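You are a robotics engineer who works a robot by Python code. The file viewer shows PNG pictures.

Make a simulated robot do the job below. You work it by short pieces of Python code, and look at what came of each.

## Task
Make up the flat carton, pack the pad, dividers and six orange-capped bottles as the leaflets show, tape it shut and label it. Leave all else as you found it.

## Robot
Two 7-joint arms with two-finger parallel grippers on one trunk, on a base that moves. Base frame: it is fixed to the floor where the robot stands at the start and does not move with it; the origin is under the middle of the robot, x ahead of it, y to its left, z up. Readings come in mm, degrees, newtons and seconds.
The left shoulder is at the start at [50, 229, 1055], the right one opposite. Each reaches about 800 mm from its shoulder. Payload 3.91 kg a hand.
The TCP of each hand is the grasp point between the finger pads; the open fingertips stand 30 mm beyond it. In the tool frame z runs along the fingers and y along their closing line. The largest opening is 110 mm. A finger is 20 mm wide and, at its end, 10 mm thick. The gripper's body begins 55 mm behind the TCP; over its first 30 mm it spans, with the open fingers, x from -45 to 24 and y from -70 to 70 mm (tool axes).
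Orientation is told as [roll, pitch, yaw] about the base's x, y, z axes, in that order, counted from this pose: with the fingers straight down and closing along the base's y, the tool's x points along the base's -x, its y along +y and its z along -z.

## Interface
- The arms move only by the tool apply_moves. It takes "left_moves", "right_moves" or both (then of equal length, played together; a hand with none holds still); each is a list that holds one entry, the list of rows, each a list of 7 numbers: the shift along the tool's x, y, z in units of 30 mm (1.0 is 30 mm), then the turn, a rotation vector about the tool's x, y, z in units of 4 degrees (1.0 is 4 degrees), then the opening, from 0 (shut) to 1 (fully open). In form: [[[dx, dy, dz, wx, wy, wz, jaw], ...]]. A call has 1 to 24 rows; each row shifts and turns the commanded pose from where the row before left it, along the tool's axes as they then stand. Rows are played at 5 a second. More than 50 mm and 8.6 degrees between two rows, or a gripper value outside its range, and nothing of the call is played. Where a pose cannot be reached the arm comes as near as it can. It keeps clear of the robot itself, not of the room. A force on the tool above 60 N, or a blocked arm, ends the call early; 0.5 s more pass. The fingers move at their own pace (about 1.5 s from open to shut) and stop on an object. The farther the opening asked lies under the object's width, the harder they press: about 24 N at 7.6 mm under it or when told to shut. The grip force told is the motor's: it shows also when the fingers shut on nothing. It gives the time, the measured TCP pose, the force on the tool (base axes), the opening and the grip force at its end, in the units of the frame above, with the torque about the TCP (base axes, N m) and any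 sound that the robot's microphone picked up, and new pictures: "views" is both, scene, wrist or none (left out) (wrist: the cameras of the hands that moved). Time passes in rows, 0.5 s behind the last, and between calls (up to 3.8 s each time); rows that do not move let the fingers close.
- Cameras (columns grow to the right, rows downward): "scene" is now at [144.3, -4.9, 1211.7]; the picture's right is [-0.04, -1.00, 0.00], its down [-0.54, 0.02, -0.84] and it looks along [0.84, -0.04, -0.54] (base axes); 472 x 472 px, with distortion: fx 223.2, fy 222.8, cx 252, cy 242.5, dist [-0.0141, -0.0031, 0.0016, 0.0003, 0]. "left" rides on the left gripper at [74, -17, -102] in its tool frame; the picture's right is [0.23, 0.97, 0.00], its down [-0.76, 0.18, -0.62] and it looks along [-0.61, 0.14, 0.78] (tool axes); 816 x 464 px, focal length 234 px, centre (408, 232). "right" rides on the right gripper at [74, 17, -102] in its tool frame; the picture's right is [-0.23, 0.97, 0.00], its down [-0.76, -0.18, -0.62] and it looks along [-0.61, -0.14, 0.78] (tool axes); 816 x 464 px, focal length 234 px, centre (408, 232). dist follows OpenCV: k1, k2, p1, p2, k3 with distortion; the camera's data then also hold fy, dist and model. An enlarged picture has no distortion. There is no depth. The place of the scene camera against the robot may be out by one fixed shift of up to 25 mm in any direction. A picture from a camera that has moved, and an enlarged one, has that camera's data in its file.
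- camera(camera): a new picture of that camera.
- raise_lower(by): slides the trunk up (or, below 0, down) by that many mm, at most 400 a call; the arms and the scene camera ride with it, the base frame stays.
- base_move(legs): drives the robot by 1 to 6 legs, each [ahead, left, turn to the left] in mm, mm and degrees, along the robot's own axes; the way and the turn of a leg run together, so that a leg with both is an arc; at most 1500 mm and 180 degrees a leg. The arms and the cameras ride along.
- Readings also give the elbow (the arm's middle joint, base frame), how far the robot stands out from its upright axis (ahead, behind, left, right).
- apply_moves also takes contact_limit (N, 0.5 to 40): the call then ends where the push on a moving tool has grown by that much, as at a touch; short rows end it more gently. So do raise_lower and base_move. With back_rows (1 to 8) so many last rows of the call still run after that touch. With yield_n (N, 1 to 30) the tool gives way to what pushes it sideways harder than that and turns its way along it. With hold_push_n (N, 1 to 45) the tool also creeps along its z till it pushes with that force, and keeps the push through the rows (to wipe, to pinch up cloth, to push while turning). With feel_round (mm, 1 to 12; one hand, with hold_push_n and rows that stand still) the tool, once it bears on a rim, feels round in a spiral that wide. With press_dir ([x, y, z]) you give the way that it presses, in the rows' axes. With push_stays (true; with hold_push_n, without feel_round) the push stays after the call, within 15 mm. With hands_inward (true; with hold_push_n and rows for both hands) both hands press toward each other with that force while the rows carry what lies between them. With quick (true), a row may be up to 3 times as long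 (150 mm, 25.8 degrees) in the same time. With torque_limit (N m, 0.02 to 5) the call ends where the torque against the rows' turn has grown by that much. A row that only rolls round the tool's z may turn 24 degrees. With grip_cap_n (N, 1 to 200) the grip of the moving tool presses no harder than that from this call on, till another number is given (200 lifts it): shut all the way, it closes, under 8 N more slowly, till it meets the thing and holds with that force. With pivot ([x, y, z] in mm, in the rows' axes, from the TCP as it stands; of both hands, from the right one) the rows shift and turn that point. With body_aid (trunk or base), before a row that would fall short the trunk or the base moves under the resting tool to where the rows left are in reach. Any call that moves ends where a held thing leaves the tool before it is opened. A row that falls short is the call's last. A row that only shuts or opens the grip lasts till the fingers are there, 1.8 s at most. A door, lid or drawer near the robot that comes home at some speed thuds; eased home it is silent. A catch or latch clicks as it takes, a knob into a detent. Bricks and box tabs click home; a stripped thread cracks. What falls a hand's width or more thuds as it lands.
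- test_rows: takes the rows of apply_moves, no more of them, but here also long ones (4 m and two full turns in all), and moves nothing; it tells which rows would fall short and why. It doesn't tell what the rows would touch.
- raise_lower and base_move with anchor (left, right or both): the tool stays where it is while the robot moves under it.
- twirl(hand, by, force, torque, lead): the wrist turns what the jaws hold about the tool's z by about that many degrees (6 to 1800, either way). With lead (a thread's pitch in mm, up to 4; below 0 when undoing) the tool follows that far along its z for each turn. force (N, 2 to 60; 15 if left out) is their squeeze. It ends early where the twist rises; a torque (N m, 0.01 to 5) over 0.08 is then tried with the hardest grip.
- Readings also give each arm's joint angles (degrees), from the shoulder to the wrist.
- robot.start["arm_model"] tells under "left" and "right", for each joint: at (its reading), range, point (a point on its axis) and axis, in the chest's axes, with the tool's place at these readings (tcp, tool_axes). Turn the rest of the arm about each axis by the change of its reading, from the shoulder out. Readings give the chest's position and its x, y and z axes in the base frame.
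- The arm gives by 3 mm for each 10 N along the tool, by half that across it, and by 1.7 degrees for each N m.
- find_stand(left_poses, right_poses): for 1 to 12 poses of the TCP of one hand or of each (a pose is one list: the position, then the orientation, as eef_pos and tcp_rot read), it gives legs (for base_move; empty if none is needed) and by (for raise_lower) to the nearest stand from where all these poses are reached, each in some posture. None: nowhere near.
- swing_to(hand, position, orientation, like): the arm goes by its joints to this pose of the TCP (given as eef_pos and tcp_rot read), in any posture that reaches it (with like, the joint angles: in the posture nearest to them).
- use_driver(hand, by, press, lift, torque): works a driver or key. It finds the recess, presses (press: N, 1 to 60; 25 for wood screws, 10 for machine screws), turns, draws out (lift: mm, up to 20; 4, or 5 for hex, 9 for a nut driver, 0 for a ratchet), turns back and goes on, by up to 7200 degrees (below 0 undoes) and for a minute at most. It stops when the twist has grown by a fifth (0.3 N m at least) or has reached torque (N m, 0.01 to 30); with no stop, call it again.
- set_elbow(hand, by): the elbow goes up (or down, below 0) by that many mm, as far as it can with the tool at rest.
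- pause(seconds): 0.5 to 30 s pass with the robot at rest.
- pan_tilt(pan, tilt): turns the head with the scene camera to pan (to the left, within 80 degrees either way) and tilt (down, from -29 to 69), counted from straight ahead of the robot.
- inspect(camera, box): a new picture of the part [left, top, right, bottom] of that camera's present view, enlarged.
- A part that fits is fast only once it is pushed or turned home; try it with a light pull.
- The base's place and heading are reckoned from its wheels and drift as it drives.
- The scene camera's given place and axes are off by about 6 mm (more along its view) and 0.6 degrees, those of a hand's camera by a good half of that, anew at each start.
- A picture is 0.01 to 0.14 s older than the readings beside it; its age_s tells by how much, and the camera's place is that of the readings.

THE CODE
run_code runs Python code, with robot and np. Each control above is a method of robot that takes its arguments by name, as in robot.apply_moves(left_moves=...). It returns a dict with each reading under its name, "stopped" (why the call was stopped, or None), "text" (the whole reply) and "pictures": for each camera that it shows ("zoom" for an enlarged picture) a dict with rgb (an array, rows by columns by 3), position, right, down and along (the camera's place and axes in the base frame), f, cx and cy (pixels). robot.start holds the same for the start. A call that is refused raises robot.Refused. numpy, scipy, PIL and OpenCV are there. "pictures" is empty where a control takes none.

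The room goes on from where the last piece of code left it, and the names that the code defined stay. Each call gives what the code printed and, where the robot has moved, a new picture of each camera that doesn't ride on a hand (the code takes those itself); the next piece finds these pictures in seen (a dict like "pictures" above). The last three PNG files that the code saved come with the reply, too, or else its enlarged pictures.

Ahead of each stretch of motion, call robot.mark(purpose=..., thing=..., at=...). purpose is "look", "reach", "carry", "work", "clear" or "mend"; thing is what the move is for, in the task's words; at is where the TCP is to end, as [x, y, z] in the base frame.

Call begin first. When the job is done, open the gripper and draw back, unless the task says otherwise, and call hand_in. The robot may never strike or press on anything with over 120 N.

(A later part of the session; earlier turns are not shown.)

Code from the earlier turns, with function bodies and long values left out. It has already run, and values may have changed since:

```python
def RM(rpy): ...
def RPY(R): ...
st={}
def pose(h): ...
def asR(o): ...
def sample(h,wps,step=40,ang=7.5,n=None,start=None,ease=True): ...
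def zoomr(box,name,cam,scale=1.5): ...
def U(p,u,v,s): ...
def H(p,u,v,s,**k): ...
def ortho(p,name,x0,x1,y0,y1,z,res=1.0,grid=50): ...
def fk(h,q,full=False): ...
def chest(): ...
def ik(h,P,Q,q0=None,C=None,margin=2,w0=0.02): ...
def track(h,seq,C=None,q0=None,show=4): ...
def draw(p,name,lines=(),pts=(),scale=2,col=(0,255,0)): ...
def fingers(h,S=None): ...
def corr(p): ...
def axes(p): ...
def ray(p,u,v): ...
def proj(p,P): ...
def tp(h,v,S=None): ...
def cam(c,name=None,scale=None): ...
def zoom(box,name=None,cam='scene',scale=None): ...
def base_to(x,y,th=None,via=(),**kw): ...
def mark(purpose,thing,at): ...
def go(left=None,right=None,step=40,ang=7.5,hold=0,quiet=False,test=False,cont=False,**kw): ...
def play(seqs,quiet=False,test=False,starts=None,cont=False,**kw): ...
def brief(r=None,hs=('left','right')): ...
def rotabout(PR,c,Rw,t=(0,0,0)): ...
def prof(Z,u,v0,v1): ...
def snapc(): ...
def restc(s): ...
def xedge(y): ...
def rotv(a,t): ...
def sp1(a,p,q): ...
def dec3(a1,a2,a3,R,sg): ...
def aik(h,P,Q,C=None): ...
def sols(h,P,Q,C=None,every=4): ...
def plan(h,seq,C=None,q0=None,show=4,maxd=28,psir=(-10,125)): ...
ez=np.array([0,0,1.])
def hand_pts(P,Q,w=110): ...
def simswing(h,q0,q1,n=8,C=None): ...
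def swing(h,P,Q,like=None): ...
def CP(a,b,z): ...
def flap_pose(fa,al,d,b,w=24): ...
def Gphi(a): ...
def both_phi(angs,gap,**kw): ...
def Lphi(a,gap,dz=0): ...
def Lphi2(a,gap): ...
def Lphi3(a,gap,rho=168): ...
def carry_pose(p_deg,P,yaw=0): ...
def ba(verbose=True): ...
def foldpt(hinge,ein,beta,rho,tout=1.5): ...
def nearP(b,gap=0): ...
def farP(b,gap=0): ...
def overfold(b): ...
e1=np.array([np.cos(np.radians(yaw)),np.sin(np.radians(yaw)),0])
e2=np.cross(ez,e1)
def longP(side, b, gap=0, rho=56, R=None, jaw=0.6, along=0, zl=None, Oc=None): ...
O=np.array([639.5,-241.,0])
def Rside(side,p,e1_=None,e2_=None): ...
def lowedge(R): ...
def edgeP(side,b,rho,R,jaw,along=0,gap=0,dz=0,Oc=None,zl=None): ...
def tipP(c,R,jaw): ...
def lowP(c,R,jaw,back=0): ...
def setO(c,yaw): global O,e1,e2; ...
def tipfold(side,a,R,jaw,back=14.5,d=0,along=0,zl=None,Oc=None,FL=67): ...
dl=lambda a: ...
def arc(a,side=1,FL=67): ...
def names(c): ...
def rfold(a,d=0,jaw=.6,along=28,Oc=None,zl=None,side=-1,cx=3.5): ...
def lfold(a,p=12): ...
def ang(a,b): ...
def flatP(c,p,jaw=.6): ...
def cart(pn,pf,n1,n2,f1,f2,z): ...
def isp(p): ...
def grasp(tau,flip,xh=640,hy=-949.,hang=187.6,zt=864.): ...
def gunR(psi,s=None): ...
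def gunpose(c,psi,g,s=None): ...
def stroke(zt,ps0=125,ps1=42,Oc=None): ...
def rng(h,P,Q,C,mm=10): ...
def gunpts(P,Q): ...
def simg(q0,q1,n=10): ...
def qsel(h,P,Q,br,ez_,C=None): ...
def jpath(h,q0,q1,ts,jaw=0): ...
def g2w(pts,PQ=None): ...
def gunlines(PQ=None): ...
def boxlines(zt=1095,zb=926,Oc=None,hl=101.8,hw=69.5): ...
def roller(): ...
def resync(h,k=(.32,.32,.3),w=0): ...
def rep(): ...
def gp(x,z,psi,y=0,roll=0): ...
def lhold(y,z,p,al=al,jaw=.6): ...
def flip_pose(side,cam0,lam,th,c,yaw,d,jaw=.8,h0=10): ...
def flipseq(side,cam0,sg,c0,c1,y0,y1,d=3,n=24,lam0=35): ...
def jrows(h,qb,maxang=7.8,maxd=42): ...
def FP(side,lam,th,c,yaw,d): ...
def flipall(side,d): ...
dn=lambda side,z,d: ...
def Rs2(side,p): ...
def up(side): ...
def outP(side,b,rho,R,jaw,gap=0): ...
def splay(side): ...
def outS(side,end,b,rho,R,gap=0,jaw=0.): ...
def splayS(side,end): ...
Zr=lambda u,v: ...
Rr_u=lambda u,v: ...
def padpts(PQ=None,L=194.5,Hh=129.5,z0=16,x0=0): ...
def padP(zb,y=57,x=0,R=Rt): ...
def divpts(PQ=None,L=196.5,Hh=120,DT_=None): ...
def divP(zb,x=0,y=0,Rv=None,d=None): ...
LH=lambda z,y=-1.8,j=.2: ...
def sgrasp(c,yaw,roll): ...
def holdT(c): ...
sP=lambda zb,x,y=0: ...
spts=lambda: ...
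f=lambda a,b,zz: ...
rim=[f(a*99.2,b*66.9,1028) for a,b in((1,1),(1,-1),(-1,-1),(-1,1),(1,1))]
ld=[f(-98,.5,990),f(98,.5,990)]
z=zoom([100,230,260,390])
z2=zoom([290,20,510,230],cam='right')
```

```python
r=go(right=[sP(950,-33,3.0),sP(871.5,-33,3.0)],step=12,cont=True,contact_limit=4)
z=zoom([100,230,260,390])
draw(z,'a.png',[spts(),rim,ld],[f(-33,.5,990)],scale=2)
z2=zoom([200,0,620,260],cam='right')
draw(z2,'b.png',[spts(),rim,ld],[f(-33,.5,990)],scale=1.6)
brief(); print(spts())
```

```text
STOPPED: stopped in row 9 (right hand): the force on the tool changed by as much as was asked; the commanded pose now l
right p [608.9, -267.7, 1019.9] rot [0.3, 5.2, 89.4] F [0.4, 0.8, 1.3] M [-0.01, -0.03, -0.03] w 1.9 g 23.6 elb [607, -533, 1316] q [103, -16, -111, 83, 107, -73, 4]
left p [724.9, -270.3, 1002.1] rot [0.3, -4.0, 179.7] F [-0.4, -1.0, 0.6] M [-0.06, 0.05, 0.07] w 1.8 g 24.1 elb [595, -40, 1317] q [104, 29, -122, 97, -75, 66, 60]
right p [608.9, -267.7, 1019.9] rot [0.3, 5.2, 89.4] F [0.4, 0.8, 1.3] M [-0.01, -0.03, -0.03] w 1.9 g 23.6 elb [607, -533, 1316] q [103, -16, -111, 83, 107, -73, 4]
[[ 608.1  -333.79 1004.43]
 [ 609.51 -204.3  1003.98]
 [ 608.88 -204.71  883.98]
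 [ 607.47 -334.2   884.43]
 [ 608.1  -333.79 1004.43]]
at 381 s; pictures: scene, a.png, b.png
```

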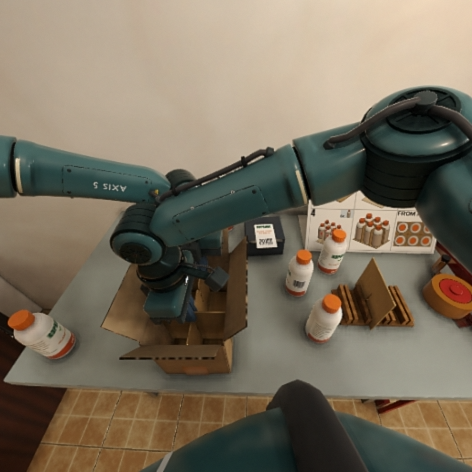

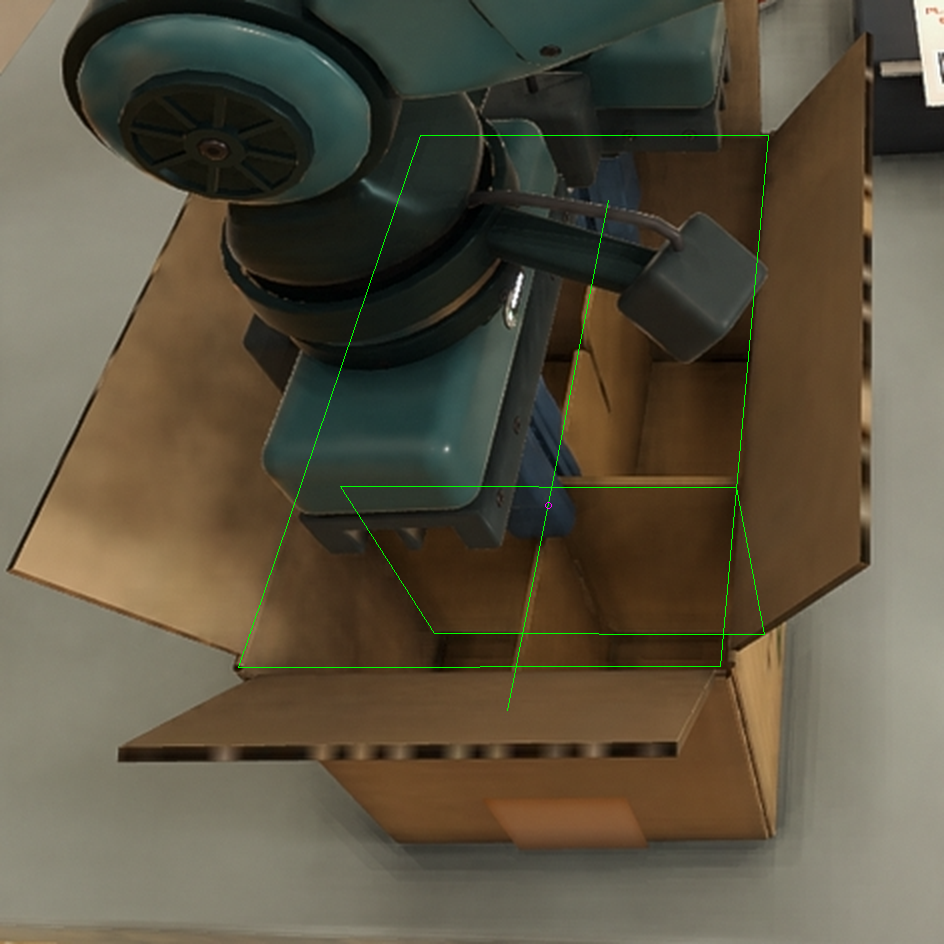

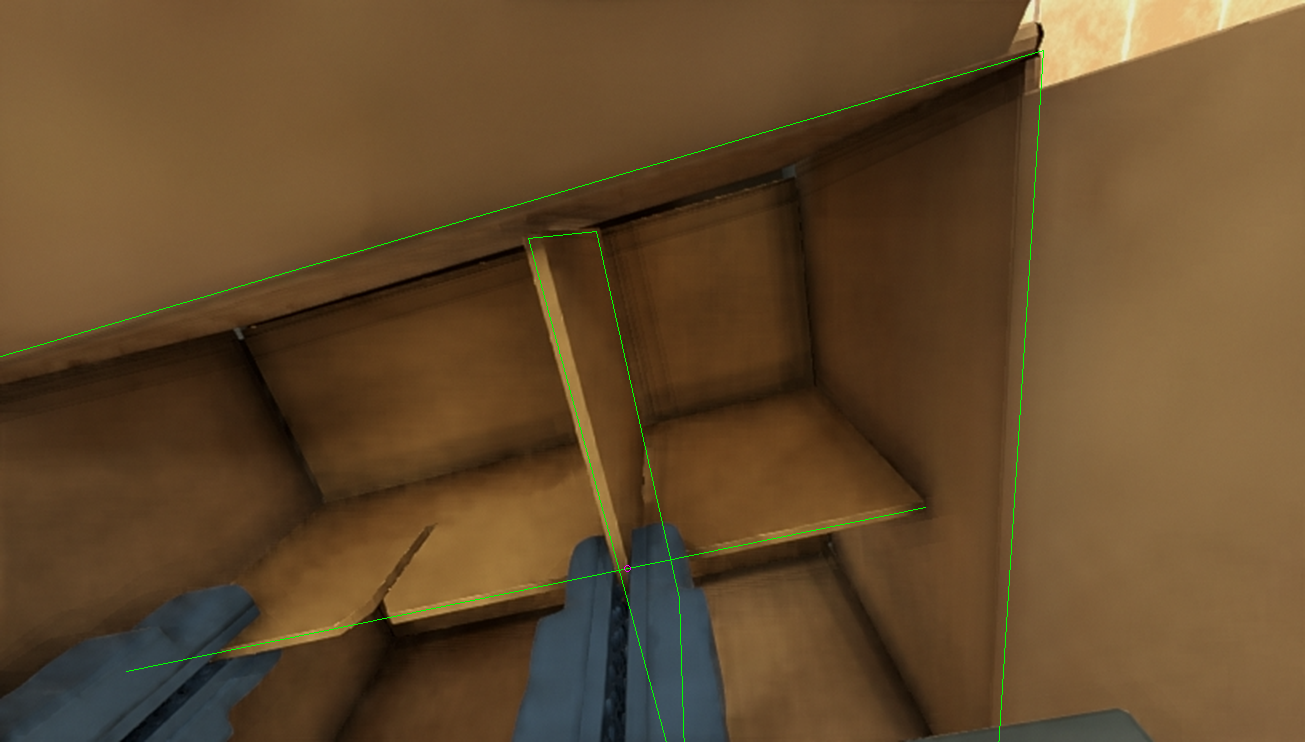

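```python
P,Q=pose('right')
mark('clear','short divider',P+ez*22)
r=go(right=[(P+ez*2,Q,0.1),(P+ez*3,Q,0.13),(P+ez*22,Q,0.13)],step=8)
z=zoom([100,230,260,390])
sd=lambda x,zt=990:[f(x,-65,zt),f(x,65,zt)]
draw(z,'a.png',[sd(-33),rim,ld],[f(-33,.5,990)],scale=2)
z2=zoom([200,0,620,260],cam='right')
draw(z2,'b.png',[sd(-33),rim,ld],[f(-33,.5,990)],scale=1.6)
print(r['text'][-600:])
```

```text
right p [608.1, -268.0, 1042.2] rot [0.3, 5.2, 89.4] F [0.4, 0.8, 0.0] M [0.0, 0.01, -0.02] w 14.1 g 0.1 elb [606, -533, 1327] q [105, -15, -108, 84, 108, -76, 4]
, -268.0, 1042.2]
right_tcp_rot: [0.3, 5.2, 89.4]
right_contact_force: [0.4, 0.8, 0.0]
right_moment: [0.0, 0.01, -0.02]
right_width: 14.1
right_gripper_force: 0.1
right_joint angles: [104.6, -14.9, -108.3, 83.9, 107.9, -75.5, 3.8]
right_elbow: [606.0, -533.3, 1327.0]
right joints allow a turn about the tool's z of: [150.0, -70.0]
trunk travel left (down, up): [-479.0, 24.0]
robot x, y, heading: [269.2, -402.1, -0.0]
stands out: [563.0, 295.0, 437.0, 295.0]
chest position: [271.0, -404.6, 1258.4]
chest axes: [[1.0, -0.0015, 0.0], [0.0015, 1.0, 0.0], [0.0, 0.0, 1.0]]
head pan, tilt: [-0.1, 45.0]
at 382 s; pictures: scene, a.png, b.png
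```

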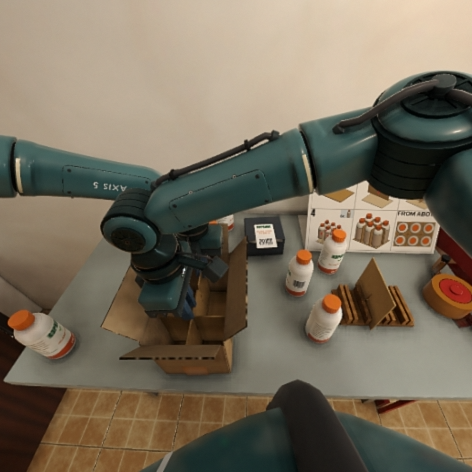

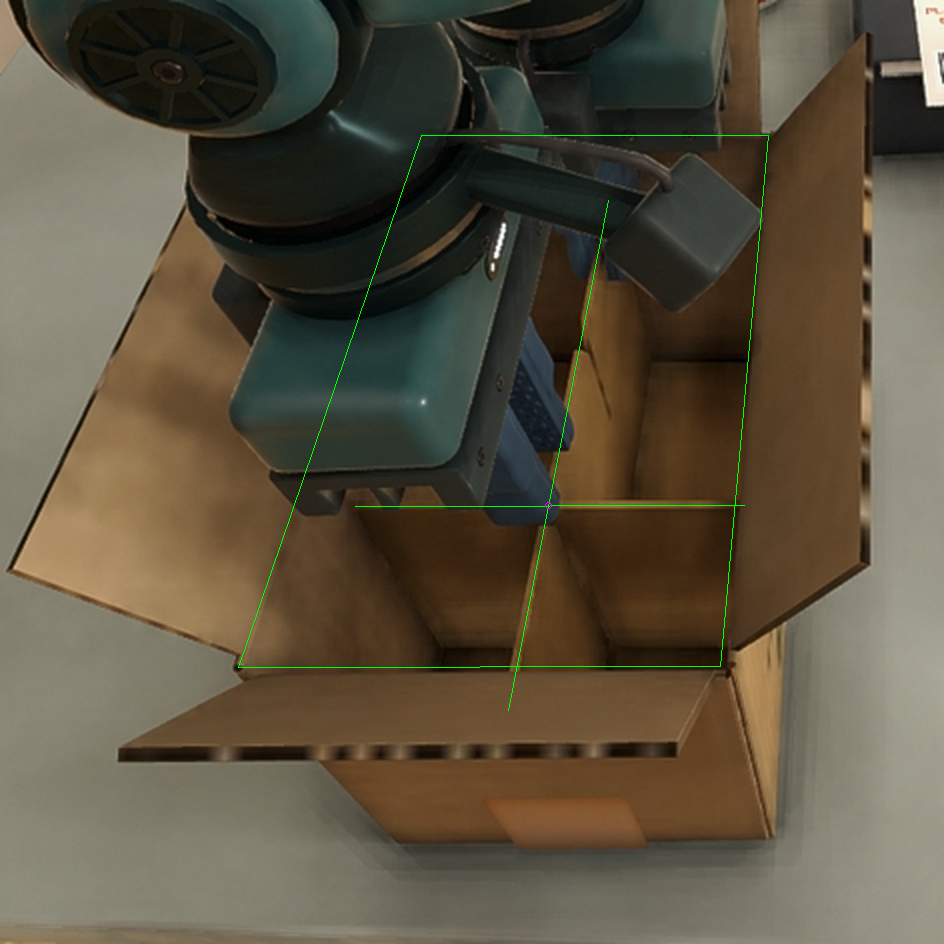

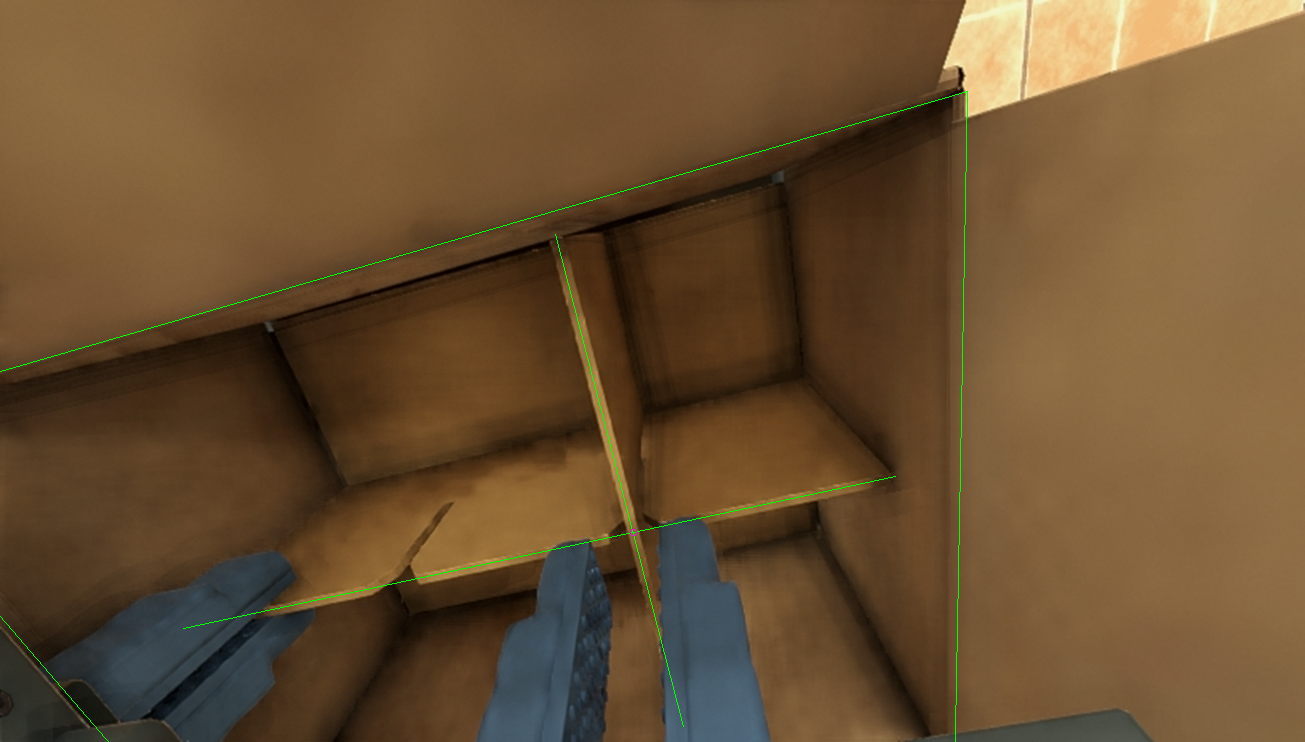

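```python
z=zoom([325,245,425,345])
draw(z,'a.png',[[np.array([632,-681.4,985]),np.array([762.3,-685.9,985])]],[],scale=2); zr=z
zA=zoom([0,290,90,380],'b.png')
```

```text
at 382 s; pictures: a.png, b.png
```

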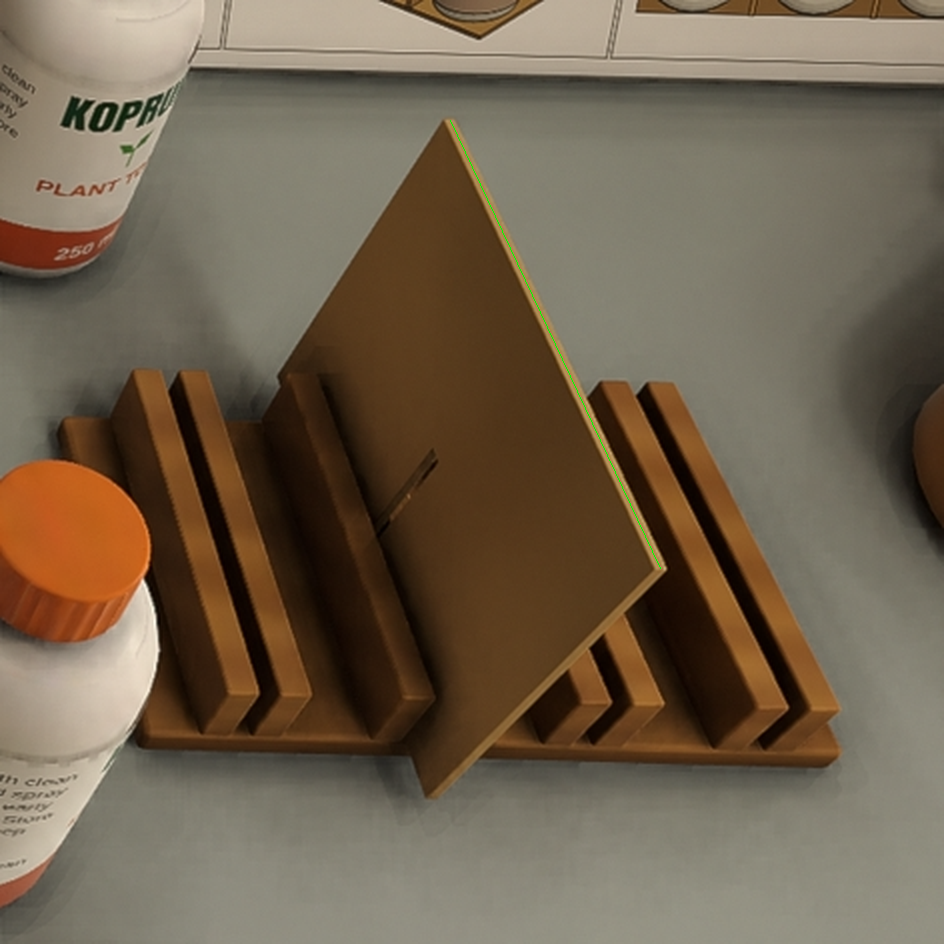

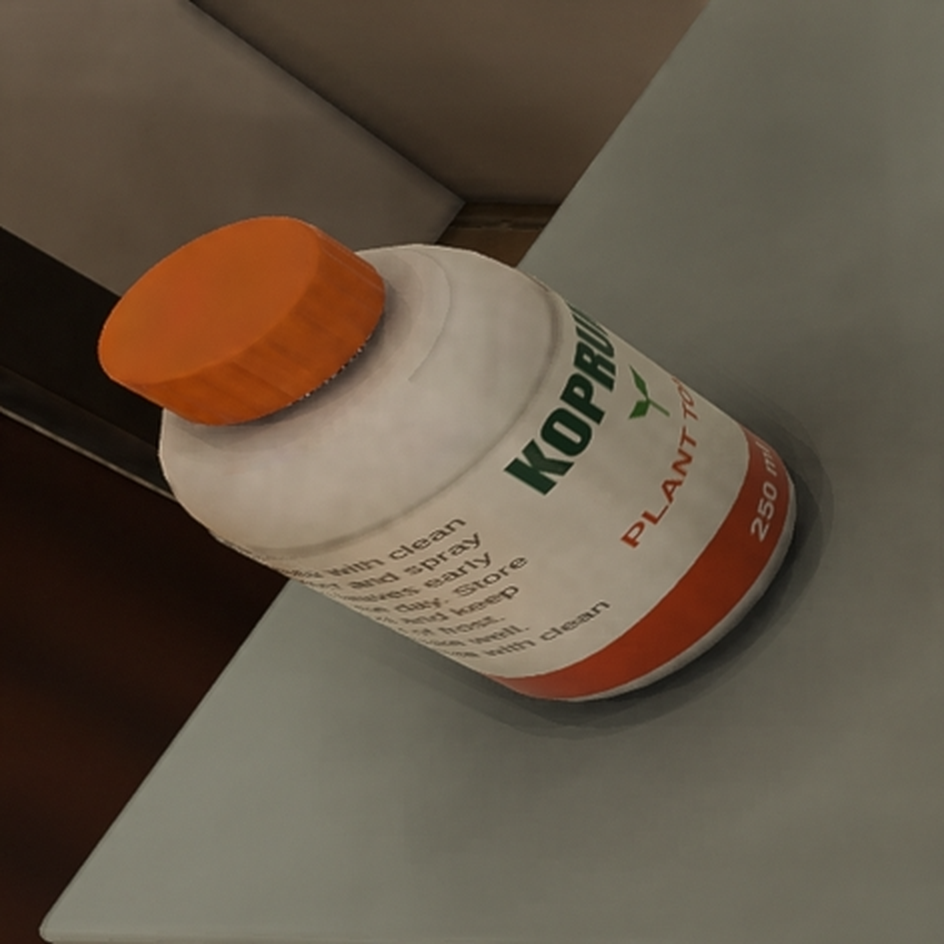

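```python
def circ(c,r,z,n=40): return [np.array([c[0]+r*np.cos(a),c[1]+r*np.sin(a),z]) for a in np.linspace(0,2*np.pi,n+1)]
def botl(c,zt=1004): return [circ(c,16.5,zt),circ(c,16.5,zt-16),circ(c,29,zt-145+5),circ(c,29,zt-145+103)]
bA=H(zA,213,302,2,z=1004); print(bA)
draw(zA,'a.png',botl(bA),[])
C=chest()
for nm,P_,Y in [('A hover',[601,60,1080],(180,225,270)),('A grip',[601,60,1020],(180,225,270)),('cell nl hi',[576,-237,1200],(180,225,270)),('cell nl',[576,-237,1030],(180,225,270)),('B',[849,-266,1020],(180,225,270)),('B hi',[820,-260,1230],(180,225,270)),('cell fl',[708,-237,1030],(180,225,270))]:
    for y in Y: print(nm,y,rng('left',np.array(P_,float),RM([0,0,y]),C))
```

```text
[ 598.6    58.45 1004.  ]
Traceback (most recent call last):
  File "code193", line 8, in <module>
    for y in Y: print(nm,y,rng('left',np.array(P_,float),RM([0,0,y]),C))
                           ~~~^^^^^^^^^^^^^^^^^^^^^^^^^^^^^^^^^^^^^^^^^
  File "code117", line 2, in rng
    s=aik(h,P,Q,C)
  File "code42", line 23, in aik
    g=GEO[h]; c,A=chest() if C is None else (np.array(C[:3],float),AX([0,0,1],C[3] if len(C)>3 else 0))
                                             ~~~~~~~~^^^^^^^^^^^^^
ValueError: setting an array element with a sequence. The requested array has an inhomogeneous shape after 2 dimensions. The detected shape was (2, 3) + inhomogeneous part.
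at 382 s; pictures: a.png
```

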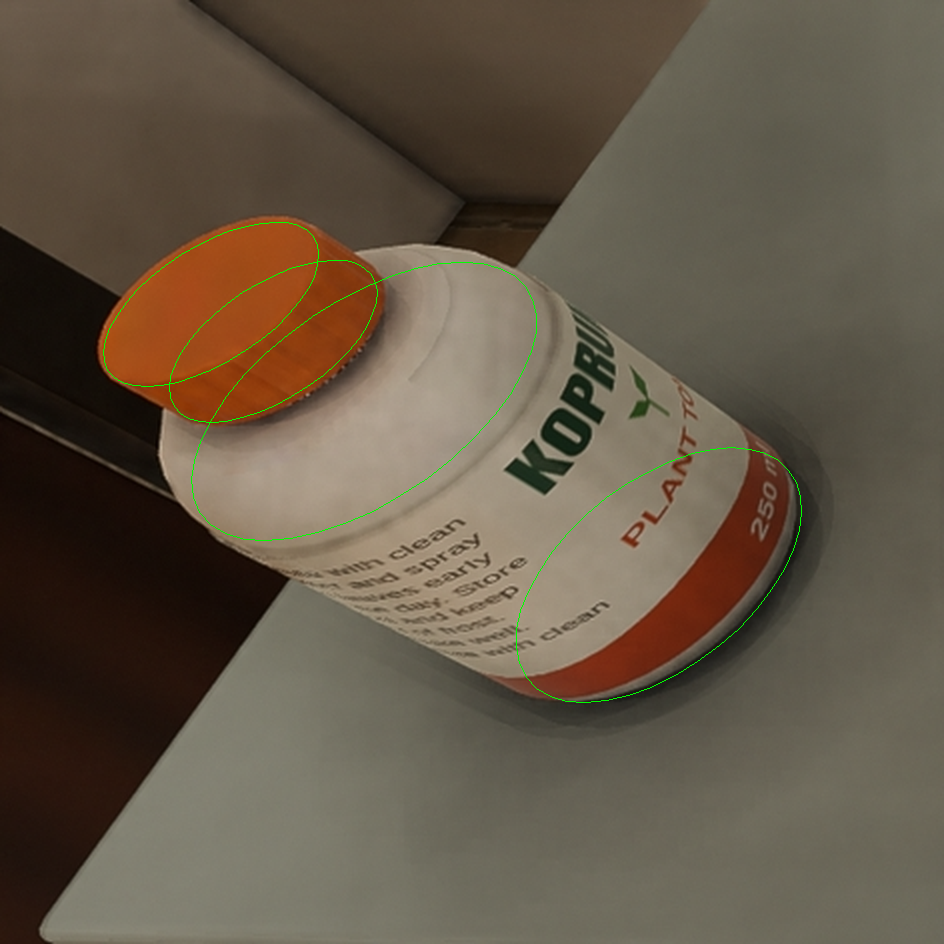

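```python
def botl(c,zt=1004): return [circ(c,17.2,zt),circ(c,17.2,zt-16),circ(c,29.5,zt-145+7),circ(c,29.5,zt-145+95)]
for nm,P_,Y in [('A hover',[601,60,1080],(180,225,270)),('A grip',[601,60,1020],(180,225,270)),('A hi',[590,-60,1255],(180,225,270)),('cell nl hi',[576,-237,1200],(180,225,270)),('cell nl',[576,-237,1030],(180,225,270)),('B',[849,-266,1020],(180,225,270)),('B hi',[820,-260,1250],(180,225,270)),('cell fl',[708,-237,1030],(180,225,270))]:
    for y in Y: print(nm,y,rng('left',np.array(P_,float),RM([0,0,y]),None))
for nm,P_,Y in [('F',[634,-544,1020],(0,45,90)),('F hi',[620,-450,1255],(0,45,90)),('D',[759,-509,1020],(0,45,90)),('E',[829,-612,1020],(0,45,90)),('E hi',[760,-500,1255],(0,45,90)),('cell nr',[576,-303,1030],(0,45,90)),('cell fr',[708,-303,1030],(0,45,90)),('cell fr hi',[708,-303,1200],(0,45,90)),('cell ml hi',[642,-237,1200],(0,45,90))]:
    for y in Y: print(nm,y,rng('right',np.array(P_,float),RM([0,0,y]),None))
```

```text
A hover 180 wr [ 601.   60. 1270.] | br0 z1201..1449 q5 -96..-57 q6 103..51 q7 17..5 | br1 z1234..1268 q5 87..92 q6 -96..-90 q7 -161..-161
A hover 225 wr [ 601.   60. 1270.] | br0 z1201..1449 q5 -96..-57 q6 103..51 q7 62..50 | br1 z1201..1449 q5 83..122 q6 -103..-51 q7 -117..-129
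A hover 270 wr [ 601.   60. 1270.] | br0 z1201..1449 q5 -96..-57 q6 103..51 q7 107..95 | br1 z1201..1449 q5 83..122 q6 -103..-51 q7 -72..-84
A grip 180 wr [ 601.   60. 1210.] | br0 z1153..1414 q5 -106..-66 q6 101..45 q7 14..11 | br1 z1236..1318 q5 83..94 q6 -85..-68 q7 -161..-161
A grip 225 wr [ 601.   60. 1210.] | br0 z1153..1414 q5 -106..-66 q6 101..45 q7 59..56 | br1 z1153..1414 q5 73..113 q6 -101..-45 q7 -120..-123
A grip 270 wr [ 601.   60. 1210.] | br0 z1153..1414 q5 -106..-66 q6 101..45 q7 104..101 | br1 z1153..1414 q5 73..113 q6 -101..-45 q7 -75..-78
A hi 180 wr [ 590.  -60. 1445.] | br0 z1370..1480 q5 -59..-43 q6 102..80 q7 39..22 | br1 z1370..1480 q5 120..136 q6 -102..-80 q7 -140..-157
A hi 225 wr [ 590.  -60. 1445.] | br0 z1370..1480 q5 -59..-43 q6 102..80 q7 84..67 | br1 z1370..1480 q5 120..136 q6 -102..-80 q7 -95..-112
A hi 270 wr [ 590.  -60. 1445.] | br0 z1370..1480 q5 -59..-43 q6 102..80 q7 129..112 | br1 z1370..1480 q5 120..136 q6 -102..-80 q7 -50..-67
cell nl hi 180 wr [ 576. -237. 1390.] | br0 z1315..1458 q5 -66..-51 q6 102..74 q7 83..66 | br1 z1315..1458 q5 113..128 q6 -102..-74 q7 -96..-113
cell nl hi 225 wr [ 576. -237. 1390.] | br0 z1315..1458 q5 -66..-51 q6 102..74 q7 128..111 | br1 z1315..1458 q5 113..128 q6 -102..-74 q7 -51..-68
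cell nl hi 270 wr [ 576. -237. 1390.] | br0 z1429..1458 q5 -55..-51 q6 80..74 q7 161..156 | br1 z1315..1458 q5 113..128 q6 -102..-74 q7 -6..-23
cell nl 180 wr [ 576. -237. 1220.] | br0 none | br1 none
cell nl 225 wr [ 576. -237. 1220.] | br0 none | br1 none
cell nl 270 wr [ 576. -237. 1220.] | br0 none | br1 none
B 180 wr [ 849. -266. 1210.] | br0 z1146..1317 q5 -124..-61 q6 104..67 q7 36..38 | br1 z1146..1317 q5 55..118 q6 -104..-67 q7 -143..-141
B 225 wr [ 849. -266. 1210.] | br0 z1146..1317 q5 -124..-61 q6 104..67 q7 81..83 | br1 z1146..1317 q5 55..118 q6 -104..-67 q7 -98..-96
B 270 wr [ 849. -266. 1210.] | br0 z1146..1317 q5 -124..-61 q6 104..67 q7 126..128 | br1 z1146..1317 q5 55..118 q6 -104..-67 q7 -53..-51
B hi 180 wr [ 820. -260. 1440.] | br0 z1366..1429 q5 -73..-50 q6 103..89 q7 43..36 | br1 z1366..1429 q5 106..129 q6 -103..-89 q7 -136..-143
B hi 225 wr [ 820. -260. 1440.] | br0 z1366..1429 q5 -73..-50 q6 103..89 q7 88..81 | br1 z1366..1429 q5 106..129 q6 -103..-89 q7 -91..-98
B hi 270 wr [ 820. -260. 1440.] | br0 z1366..1429 q5 -73..-50 q6 103..89 q7 133..126 | br1 z1366..1429 q5 106..129 q6 -103..-89 q7 -46..-53
cell fl 180 wr [ 708. -237. 1220.] | br0 z1156..1373 q5 -106..-72 q6 103..58 q7 60..60 | br1 z1156..1373 q5 73..107 q6 -103..-58 q7 -119..-119
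cell fl 225 wr [ 708. -237. 1220.] | br0 z1156..1373 q5 -106..-72 q6 103..58 q7 105..105 | br1 z1156..1373 q5 73..107 q6 -103..-58 q7 -74..-74
cell fl 270 wr [ 708. -237. 1220.] | br0 z1156..1373 q5 -106..-72 q6 103..58 q7 150..150 | br1 z1156..1373 q5 73..107 q6 -103..-58 q7 -29..-29
F 0 wr [ 634. -544. 1210.] | br0 z1151..1372 q5 -106..-81 q6 102..56 q7 -104..-101 | br1 z1151..1372 q5 73..98 q6 -102..-56 q7 75..78
F 45 wr [ 634. -544. 1210.] | br0 z1151..1372 q5 -106..-81 q6 102..56 q7 -149..-146 | br1 z1151..1372 q5 73..98 q6 -102..-56 q7 30..33
F 90 wr [ 634. -544. 1210.] | br0 none | br1 z1151..1372 q5 73..98 q6 -102..-56 q7 -14..-11
F hi 0 wr [ 620. -450. 1445.] | br0 z1363..1446 q5 -65..-52 q6 104..87 q7 -91..-101 | br1 z1363..1446 q5 114..127 q6 -104..-87 q7 88..78
F hi 45 wr [ 620. -450. 1445.] | br0 z1363..1446 q5 -65..-52 q6 104..87 q7 -136..-146 | br1 z1363..1446 q5 114..127 q6 -104..-87 q7 43..33
F hi 90 wr [ 620. -450. 1445.] | br0 none | br1 z1363..1446 q5 114..127 q6 -104..-87 q7 -1..-11
D 0 wr [ 759. -509. 1210.] | br0 z1143..1344 q5 -113..-69 q6 104..62 q7 -122..-121 | br1 z1143..1344 q5 66..110 q6 -104..-62 q7 57..58
D 45 wr [ 759. -509. 1210.] | br0 none | br1 z1143..1344 q5 66..110 q6 -104..-62 q7 12..13
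D 90 wr [ 759. -509. 1210.] | br0 z1143..1344 q5 -113..-69 q6 104..62 q7 147..148 | br1 z1143..1344 q5 66..110 q6 -104..-62 q7 -32..-31
E 0 wr [ 829. -612. 1210.] | br0 z1148..1334 q5 -118..-62 q6 103..63 q7 -144..-144 | br1 z1148..1334 q5 61..117 q6 -103..-63 q7 35..35
E 45 wr [ 829. -612. 1210.] | br0 none | br1 z1148..1334 q5 61..117 q6 -103..-63 q7 -9..-9
E 90 wr [ 829. -612. 1210.] | br0 z1148..1334 q5 -118..-62 q6 103..63 q7 125..125 | br1 z1148..1334 q5 61..117 q6 -103..-63 q7 -54..-54
E hi 0 wr [ 760. -500. 1445.] | br0 z1365..1441 q5 -72..-51 q6 104..88 q7 -121..-129 | br1 z1365..1441 q5 107..128 q6 -104..-88 q7 58..50
E hi 45 wr [ 760. -500. 1445.] | br0 none | br1 z1365..1441 q5 107..128 q6 -104..-88 q7 13..5
E hi 90 wr [ 760. -500. 1445.] | br0 z1365..1441 q5 -72..-51 q6 104..88 q7 148..140 | br1 z1365..1441 q5 107..128 q6 -104..-88 q7 -31..-39
cell nr 0 wr [ 576. -303. 1220.] | br0 z1151..1331 q5 -109..-78 q6 104..67 q7 -79..-77 | br1 z1151..1331 q5 70..101 q6 -104..-67 q7 100..102
cell nr 45 wr [ 576. -303. 1220.] | br0 z1151..1331 q5 -109..-78 q6 104..67 q7 -124..-122 | br1 z1151..1331 q5 70..101 q6 -104..-67 q7 55..57
cell nr 90 wr [ 576. -303. 1220.] | br0 none | br1 z1151..1331 q5 70..101 q6 -104..-67 q7 10..12
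cell fr 0 wr [ 708. -303. 1220.] | br0 z1157..1315 q5 -116..-70 q6 103..70 q7 -106..-104 | br1 z1157..1315 q5 63..109 q6 -103..-70 q7 73..75
cell fr 45 wr [ 708. -303. 1220.] | br0 z1157..1315 q5 -116..-70 q6 103..70 q7 -151..-149 | br1 z1157..1315 q5 63..109 q6 -103..-70 q7 28..30
cell fr 90 wr [ 708. -303. 1220.] | br0 none | br1 z1157..1315 q5 63..109 q6 -103..-70 q7 -16..-14
cell fr hi 0 wr [ 708. -303. 1390.] | br0 z1320..1391 q5 -83..-60 q6 103..87 q7 -103..-108 | br1 z1320..1391 q5 96..119 q6 -103..-87 q7 76..71
cell fr hi 45 wr [ 708. -303. 1390.] | br0 z1320..1391 q5 -83..-60 q6 103..87 q7 -148..-153 | br1 z1320..1391 q5 96..119 q6 -103..-87 q7 31..26
cell fr hi 90 wr [ 708. -303. 1390.] | br0 z1391..1391 q5 -60..-60 q6 87..87 q7 161..161 | br1 z1320..1391 q5 96..119 q6 -103..-87 q7 -13..-18
cell ml hi 0 wr [ 642. -237. 1390.] | br0 none | br1 none
cell ml hi 45 wr [ 642. -237. 1390.] | br0 none | br1 none
cell ml hi 90 wr [ 642. -237. 1390.] | br0 none | br1 none
at 382 s; pictures: none, as the robot has not moved
```

```python
c2=np.array([697.15,-683.65,985.])
Pg,Rg=sgrasp(c2,-2,1)
print(Pg,RPY(Rg))
Pl,Ql=pose('left'); Pr,Qr=pose('right')
WL=[(Pl,Ql,0.12),(Pl+ez*60,Ql,0.2),(Pl+[-8,8,122],Ql,0.25),((690,-200,1140),RM([0,0,170]),0.35),((620,-20,1125),RM([0,0,145]),0.5),((598.6,58.5,1075),RM([0,0,135]),0.5)]
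WR=[(Pr+[0,0,45],Qr,0.13),(Pr+[0,-10,85],Qr,0.15),((622,-380,1140),RM([0,5,68]),0.2),((672,-600,1105),RM([0.5,5,15]),0.22),(Pg+ez*50,Rg,0.22)]
plan('left',sample('left',WL),q0=st['left_joint angles']); plan('right',sample('right',WR),q0=st['right_joint angles'])
for nm,P_,Y in [('nl hi',[576,-237,1255],(45,90)),('nl mid',[576,-237,1150],(45,90)),('nl',[576,-237,1030],(45,90)),('nr hi',[576,-303,1255],(45,90)),('fr hi',[708,-303,1255],(45,90))]:
    for y in Y: print(nm,y,rng('right',np.array(P_,float),RM([0,0,y]),None,mm=3))
```

```text
[ 699.75 -684.04 1001.88] [ 1.    5.   -1.91]
0 [ 725. -270. 1002.] q [ 102   31 -118   98  -78   69   61] m 28 elb [ 593.  -32. 1305.] wr [ 738. -269. 1192.]
4 [ 717. -262. 1124.] q [ 113   35 -110  100  -69   82   60] m 32 elb [ 567.  -12. 1356.] wr [ 730. -261. 1314.]
8 [ 662. -128. 1134.] q [ 113   65 -104  118  -78   91   32] m 23 elb [ 462.   96. 1313.] wr [ 662. -128. 1324.]
12 [ 613.    6. 1108.] q [ 46  89 -38 119 -86  97  -9] m 17 elb [ 344.  134. 1259.] wr [ 613.    6. 1298.]
14 [ 599.   58. 1075.] q [ 37 100 -41 115 -84  83 -27] m 29 elb [ 309.  132. 1300.] wr [ 599.   58. 1265.]
min margin 12 
0 [ 608. -268. 1065.] q [ 95 -12 -96  84  97 -89   6] m 10 elb [ 619. -550. 1284.] wr [ 609. -251. 1254.]
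4 [ 613. -312. 1131.] q [105  -3 -93  92 106 -91  12] m 19 elb [ 619. -595. 1335.] wr [ 616. -295. 1321.]
8 [ 634. -435. 1131.] q [ 116   18 -106  108  114  -80   28] m 34 elb [ 593. -711. 1385.] wr [ 644. -422. 1321.]
12 [ 660. -545. 1114.] q [ 117   37 -114  113  111  -80   40] m 30 elb [ 554. -806. 1370.] wr [ 675. -538. 1303.]
16 [ 691. -656. 1070.] q [ 106   55 -110  109  101  -84   47] m 31 elb [ 507. -878. 1304.] wr [ 707. -658. 1259.]
17 [ 700. -684. 1052.] q [ 105   58 -113  106  100  -81   47] m 33 elb [ 497. -886. 1299.] wr [ 716. -688. 1241.]
min margin 11 
nl hi 45 wr [ 576. -237. 1445.] | br0 z1336..1412 q5 -80..-59 q6 110..94 q7 -126..-132 | br1 z1336..1412 q5 99..120 q6 -110..-94 q7 53..47
nl hi 90 wr [ 576. -237. 1445.] | br0 none | br1 z1336..1412 q5 99..120 q6 -110..-94 q7 8..2
nl mid 45 wr [ 576. -237. 1340.] | br0 z1233..1374 q5 -98..-66 q6 111..81 q7 -124..-128 | br1 z1233..1374 q5 81..113 q6 -111..-81 q7 55..51
nl mid 90 wr [ 576. -237. 1340.] | br0 z1271..1271 q5 -89..-89 q6 103..103 q7 -168..-168 | br1 z1233..1374 q5 81..113 q6 -111..-81 q7 10..6
nl 45 wr [ 576. -237. 1220.] | br0 z1125..1316 q5 -120..-75 q6 110..70 q7 -131..-125 | br1 z1125..1316 q5 59..104 q6 -110..-70 q7 48..54
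nl 90 wr [ 576. -237. 1220.] | br0 z1238..1278 q5 -93..-84 q6 86..78 q7 -168..-168 | br1 z1125..1316 q5 59..104 q6 -110..-70 q7 3..9
nr hi 45 wr [ 576. -303. 1445.] | br0 z1335..1424 q5 -75..-57 q6 110..91 q7 -122..-130 | br1 z1335..1424 q5 104..122 q6 -110..-91 q7 57..49
nr hi 90 wr [ 576. -303. 1445.] | br0 z1335..1348 q5 -75..-73 q6 110..107 q7 -167..-168 | br1 z1335..1424 q5 104..122 q6 -110..-91 q7 12..4
fr hi 45 wr [ 708. -303. 1445.] | br0 z1338..1410 q5 -84..-58 q6 110..94 q7 -150..-155 | br1 z1338..1410 q5 95..121 q6 -110..-94 q7 29..24
fr hi 90 wr [ 708. -303. 1445.] | br0 z1338..1410 q5 -84..-58 q6 110..94 q7 164..159 | br1 z1338..1410 q5 95..121 q6 -110..-94 q7 -15..-20
at 382 s; pictures: none, as the robot has not moved
```

```python
mark('reach','short divider',Pg)
r=go(left=WL,right=WR,step=42)
pr=cam('right'); 
draw(pr,'a.png',[[np.array([632,-681.4,985]),np.array([762.3,-685.9,985])]]+fingers('right'),[],scale=1.5)
z=zoom([100,230,260,390])
draw(z,'b.png',[sd(-33),rim,ld],[f(-33,.5,990),f(34.5,.5,990)],scale=2); zc=z
```

```text
left p [597.3, 57.2, 1073.6] rot [0.4, 0.0, 135.2] F [0.6, 0.0, -0.8] M [-0.02, -0.02, 0.02] w 54.5 g 0.0 elb [308, 135, 1242] q [124, 97, -120, 114, -92, 95, -26]
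right p [702.7, -682.8, 1054.3] rot [1.0, 4.9, -1.6] F [0.6, 0.3, -0.2] M [-0.03, -0.01, 0.02] w 24.2 g 0.1 elb [503, -872, 1331] q [114, 54, -124, 105, 104, -76, 45]
at 386 s; pictures: scene, a.png, b.png
```

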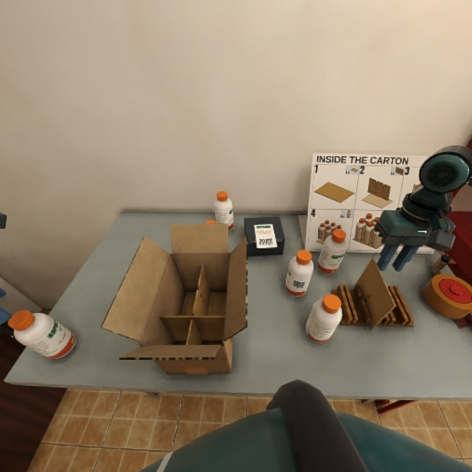

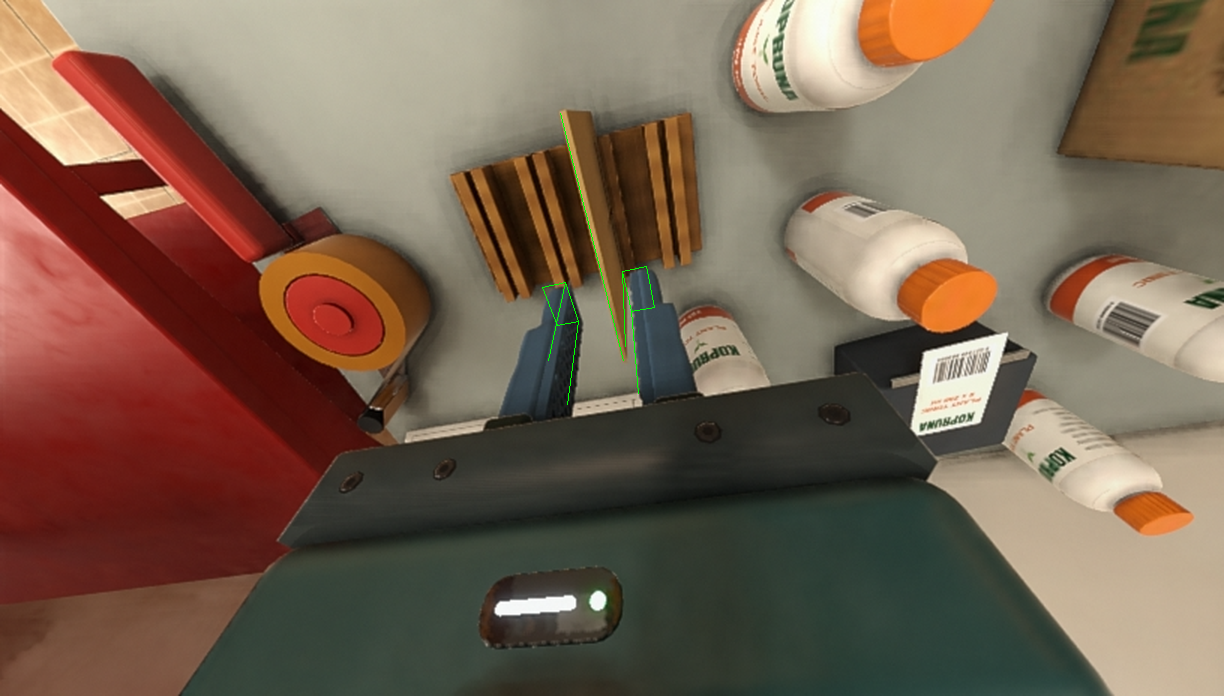

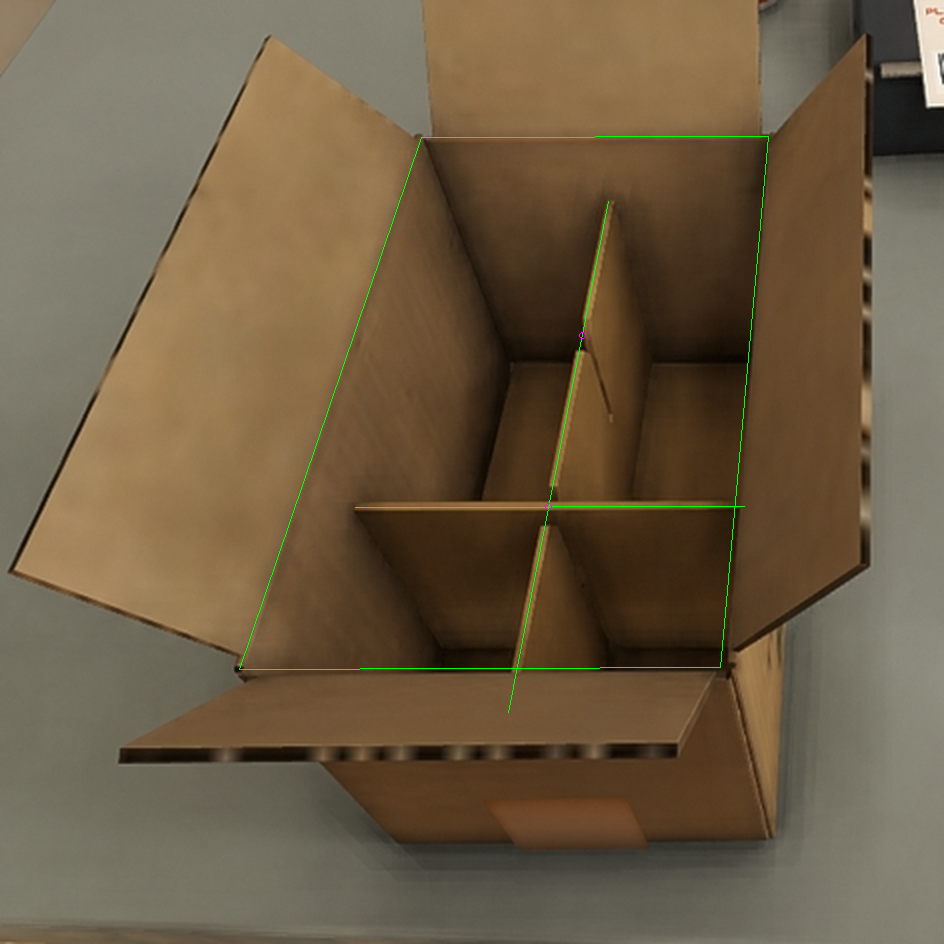

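```python
d2=np.array([130.3,-4.5,0]);d2/=np.linalg.norm(d2)
Pg,Rg=sgrasp(c2+d2*17,-2,1)
mark('reach','short divider',Pg)
r=go(right=[(Pg+ez*22,Rg,0.2),(Pg,Rg,0.16)],step=18,cont=True)
print(Pg)
r=go(right=[(Pg,Rg,0)],cont=True,hold=1)
DS=holdT(c2); print(DS)
z2=zoom([290,20,510,260],cam='right')
draw(z2,'a.png',[spts()],[],scale=1.6)
z=zoom([325,225,425,325]); draw(z,'b.png',[spts()],[],scale=2)
```

```text
right p [718.9, -683.6, 1002.4] rot [1.1, 4.7, -1.6] F [1.0, -0.7, -0.2] M [0.02, 0.0, 0.0] w 17.6 g 0.1 elb [522, -865, 1308] q [106, 52, -125, 100, 101, -70, 44]
[ 716.74 -684.62 1001.88]
right p [718.8, -683.5, 1002.6] rot [1.2, 4.6, -1.6] F [0.5, 0.1, -0.1] M [0.06, 0.01, -0.05] w 1.8 g 23.9 elb [522, -868, 1306] q [106, 52, -124, 100, 101, -70, 44]
(array([20.16,  0.  , 19.26]), array([[ 1.  ,  0.  , -0.09],
       [ 0.  ,  1.  ,  0.  ],
       [ 0.09,  0.  ,  1.  ]]))
at 389 s; pictures: scene, a.png, b.png
```

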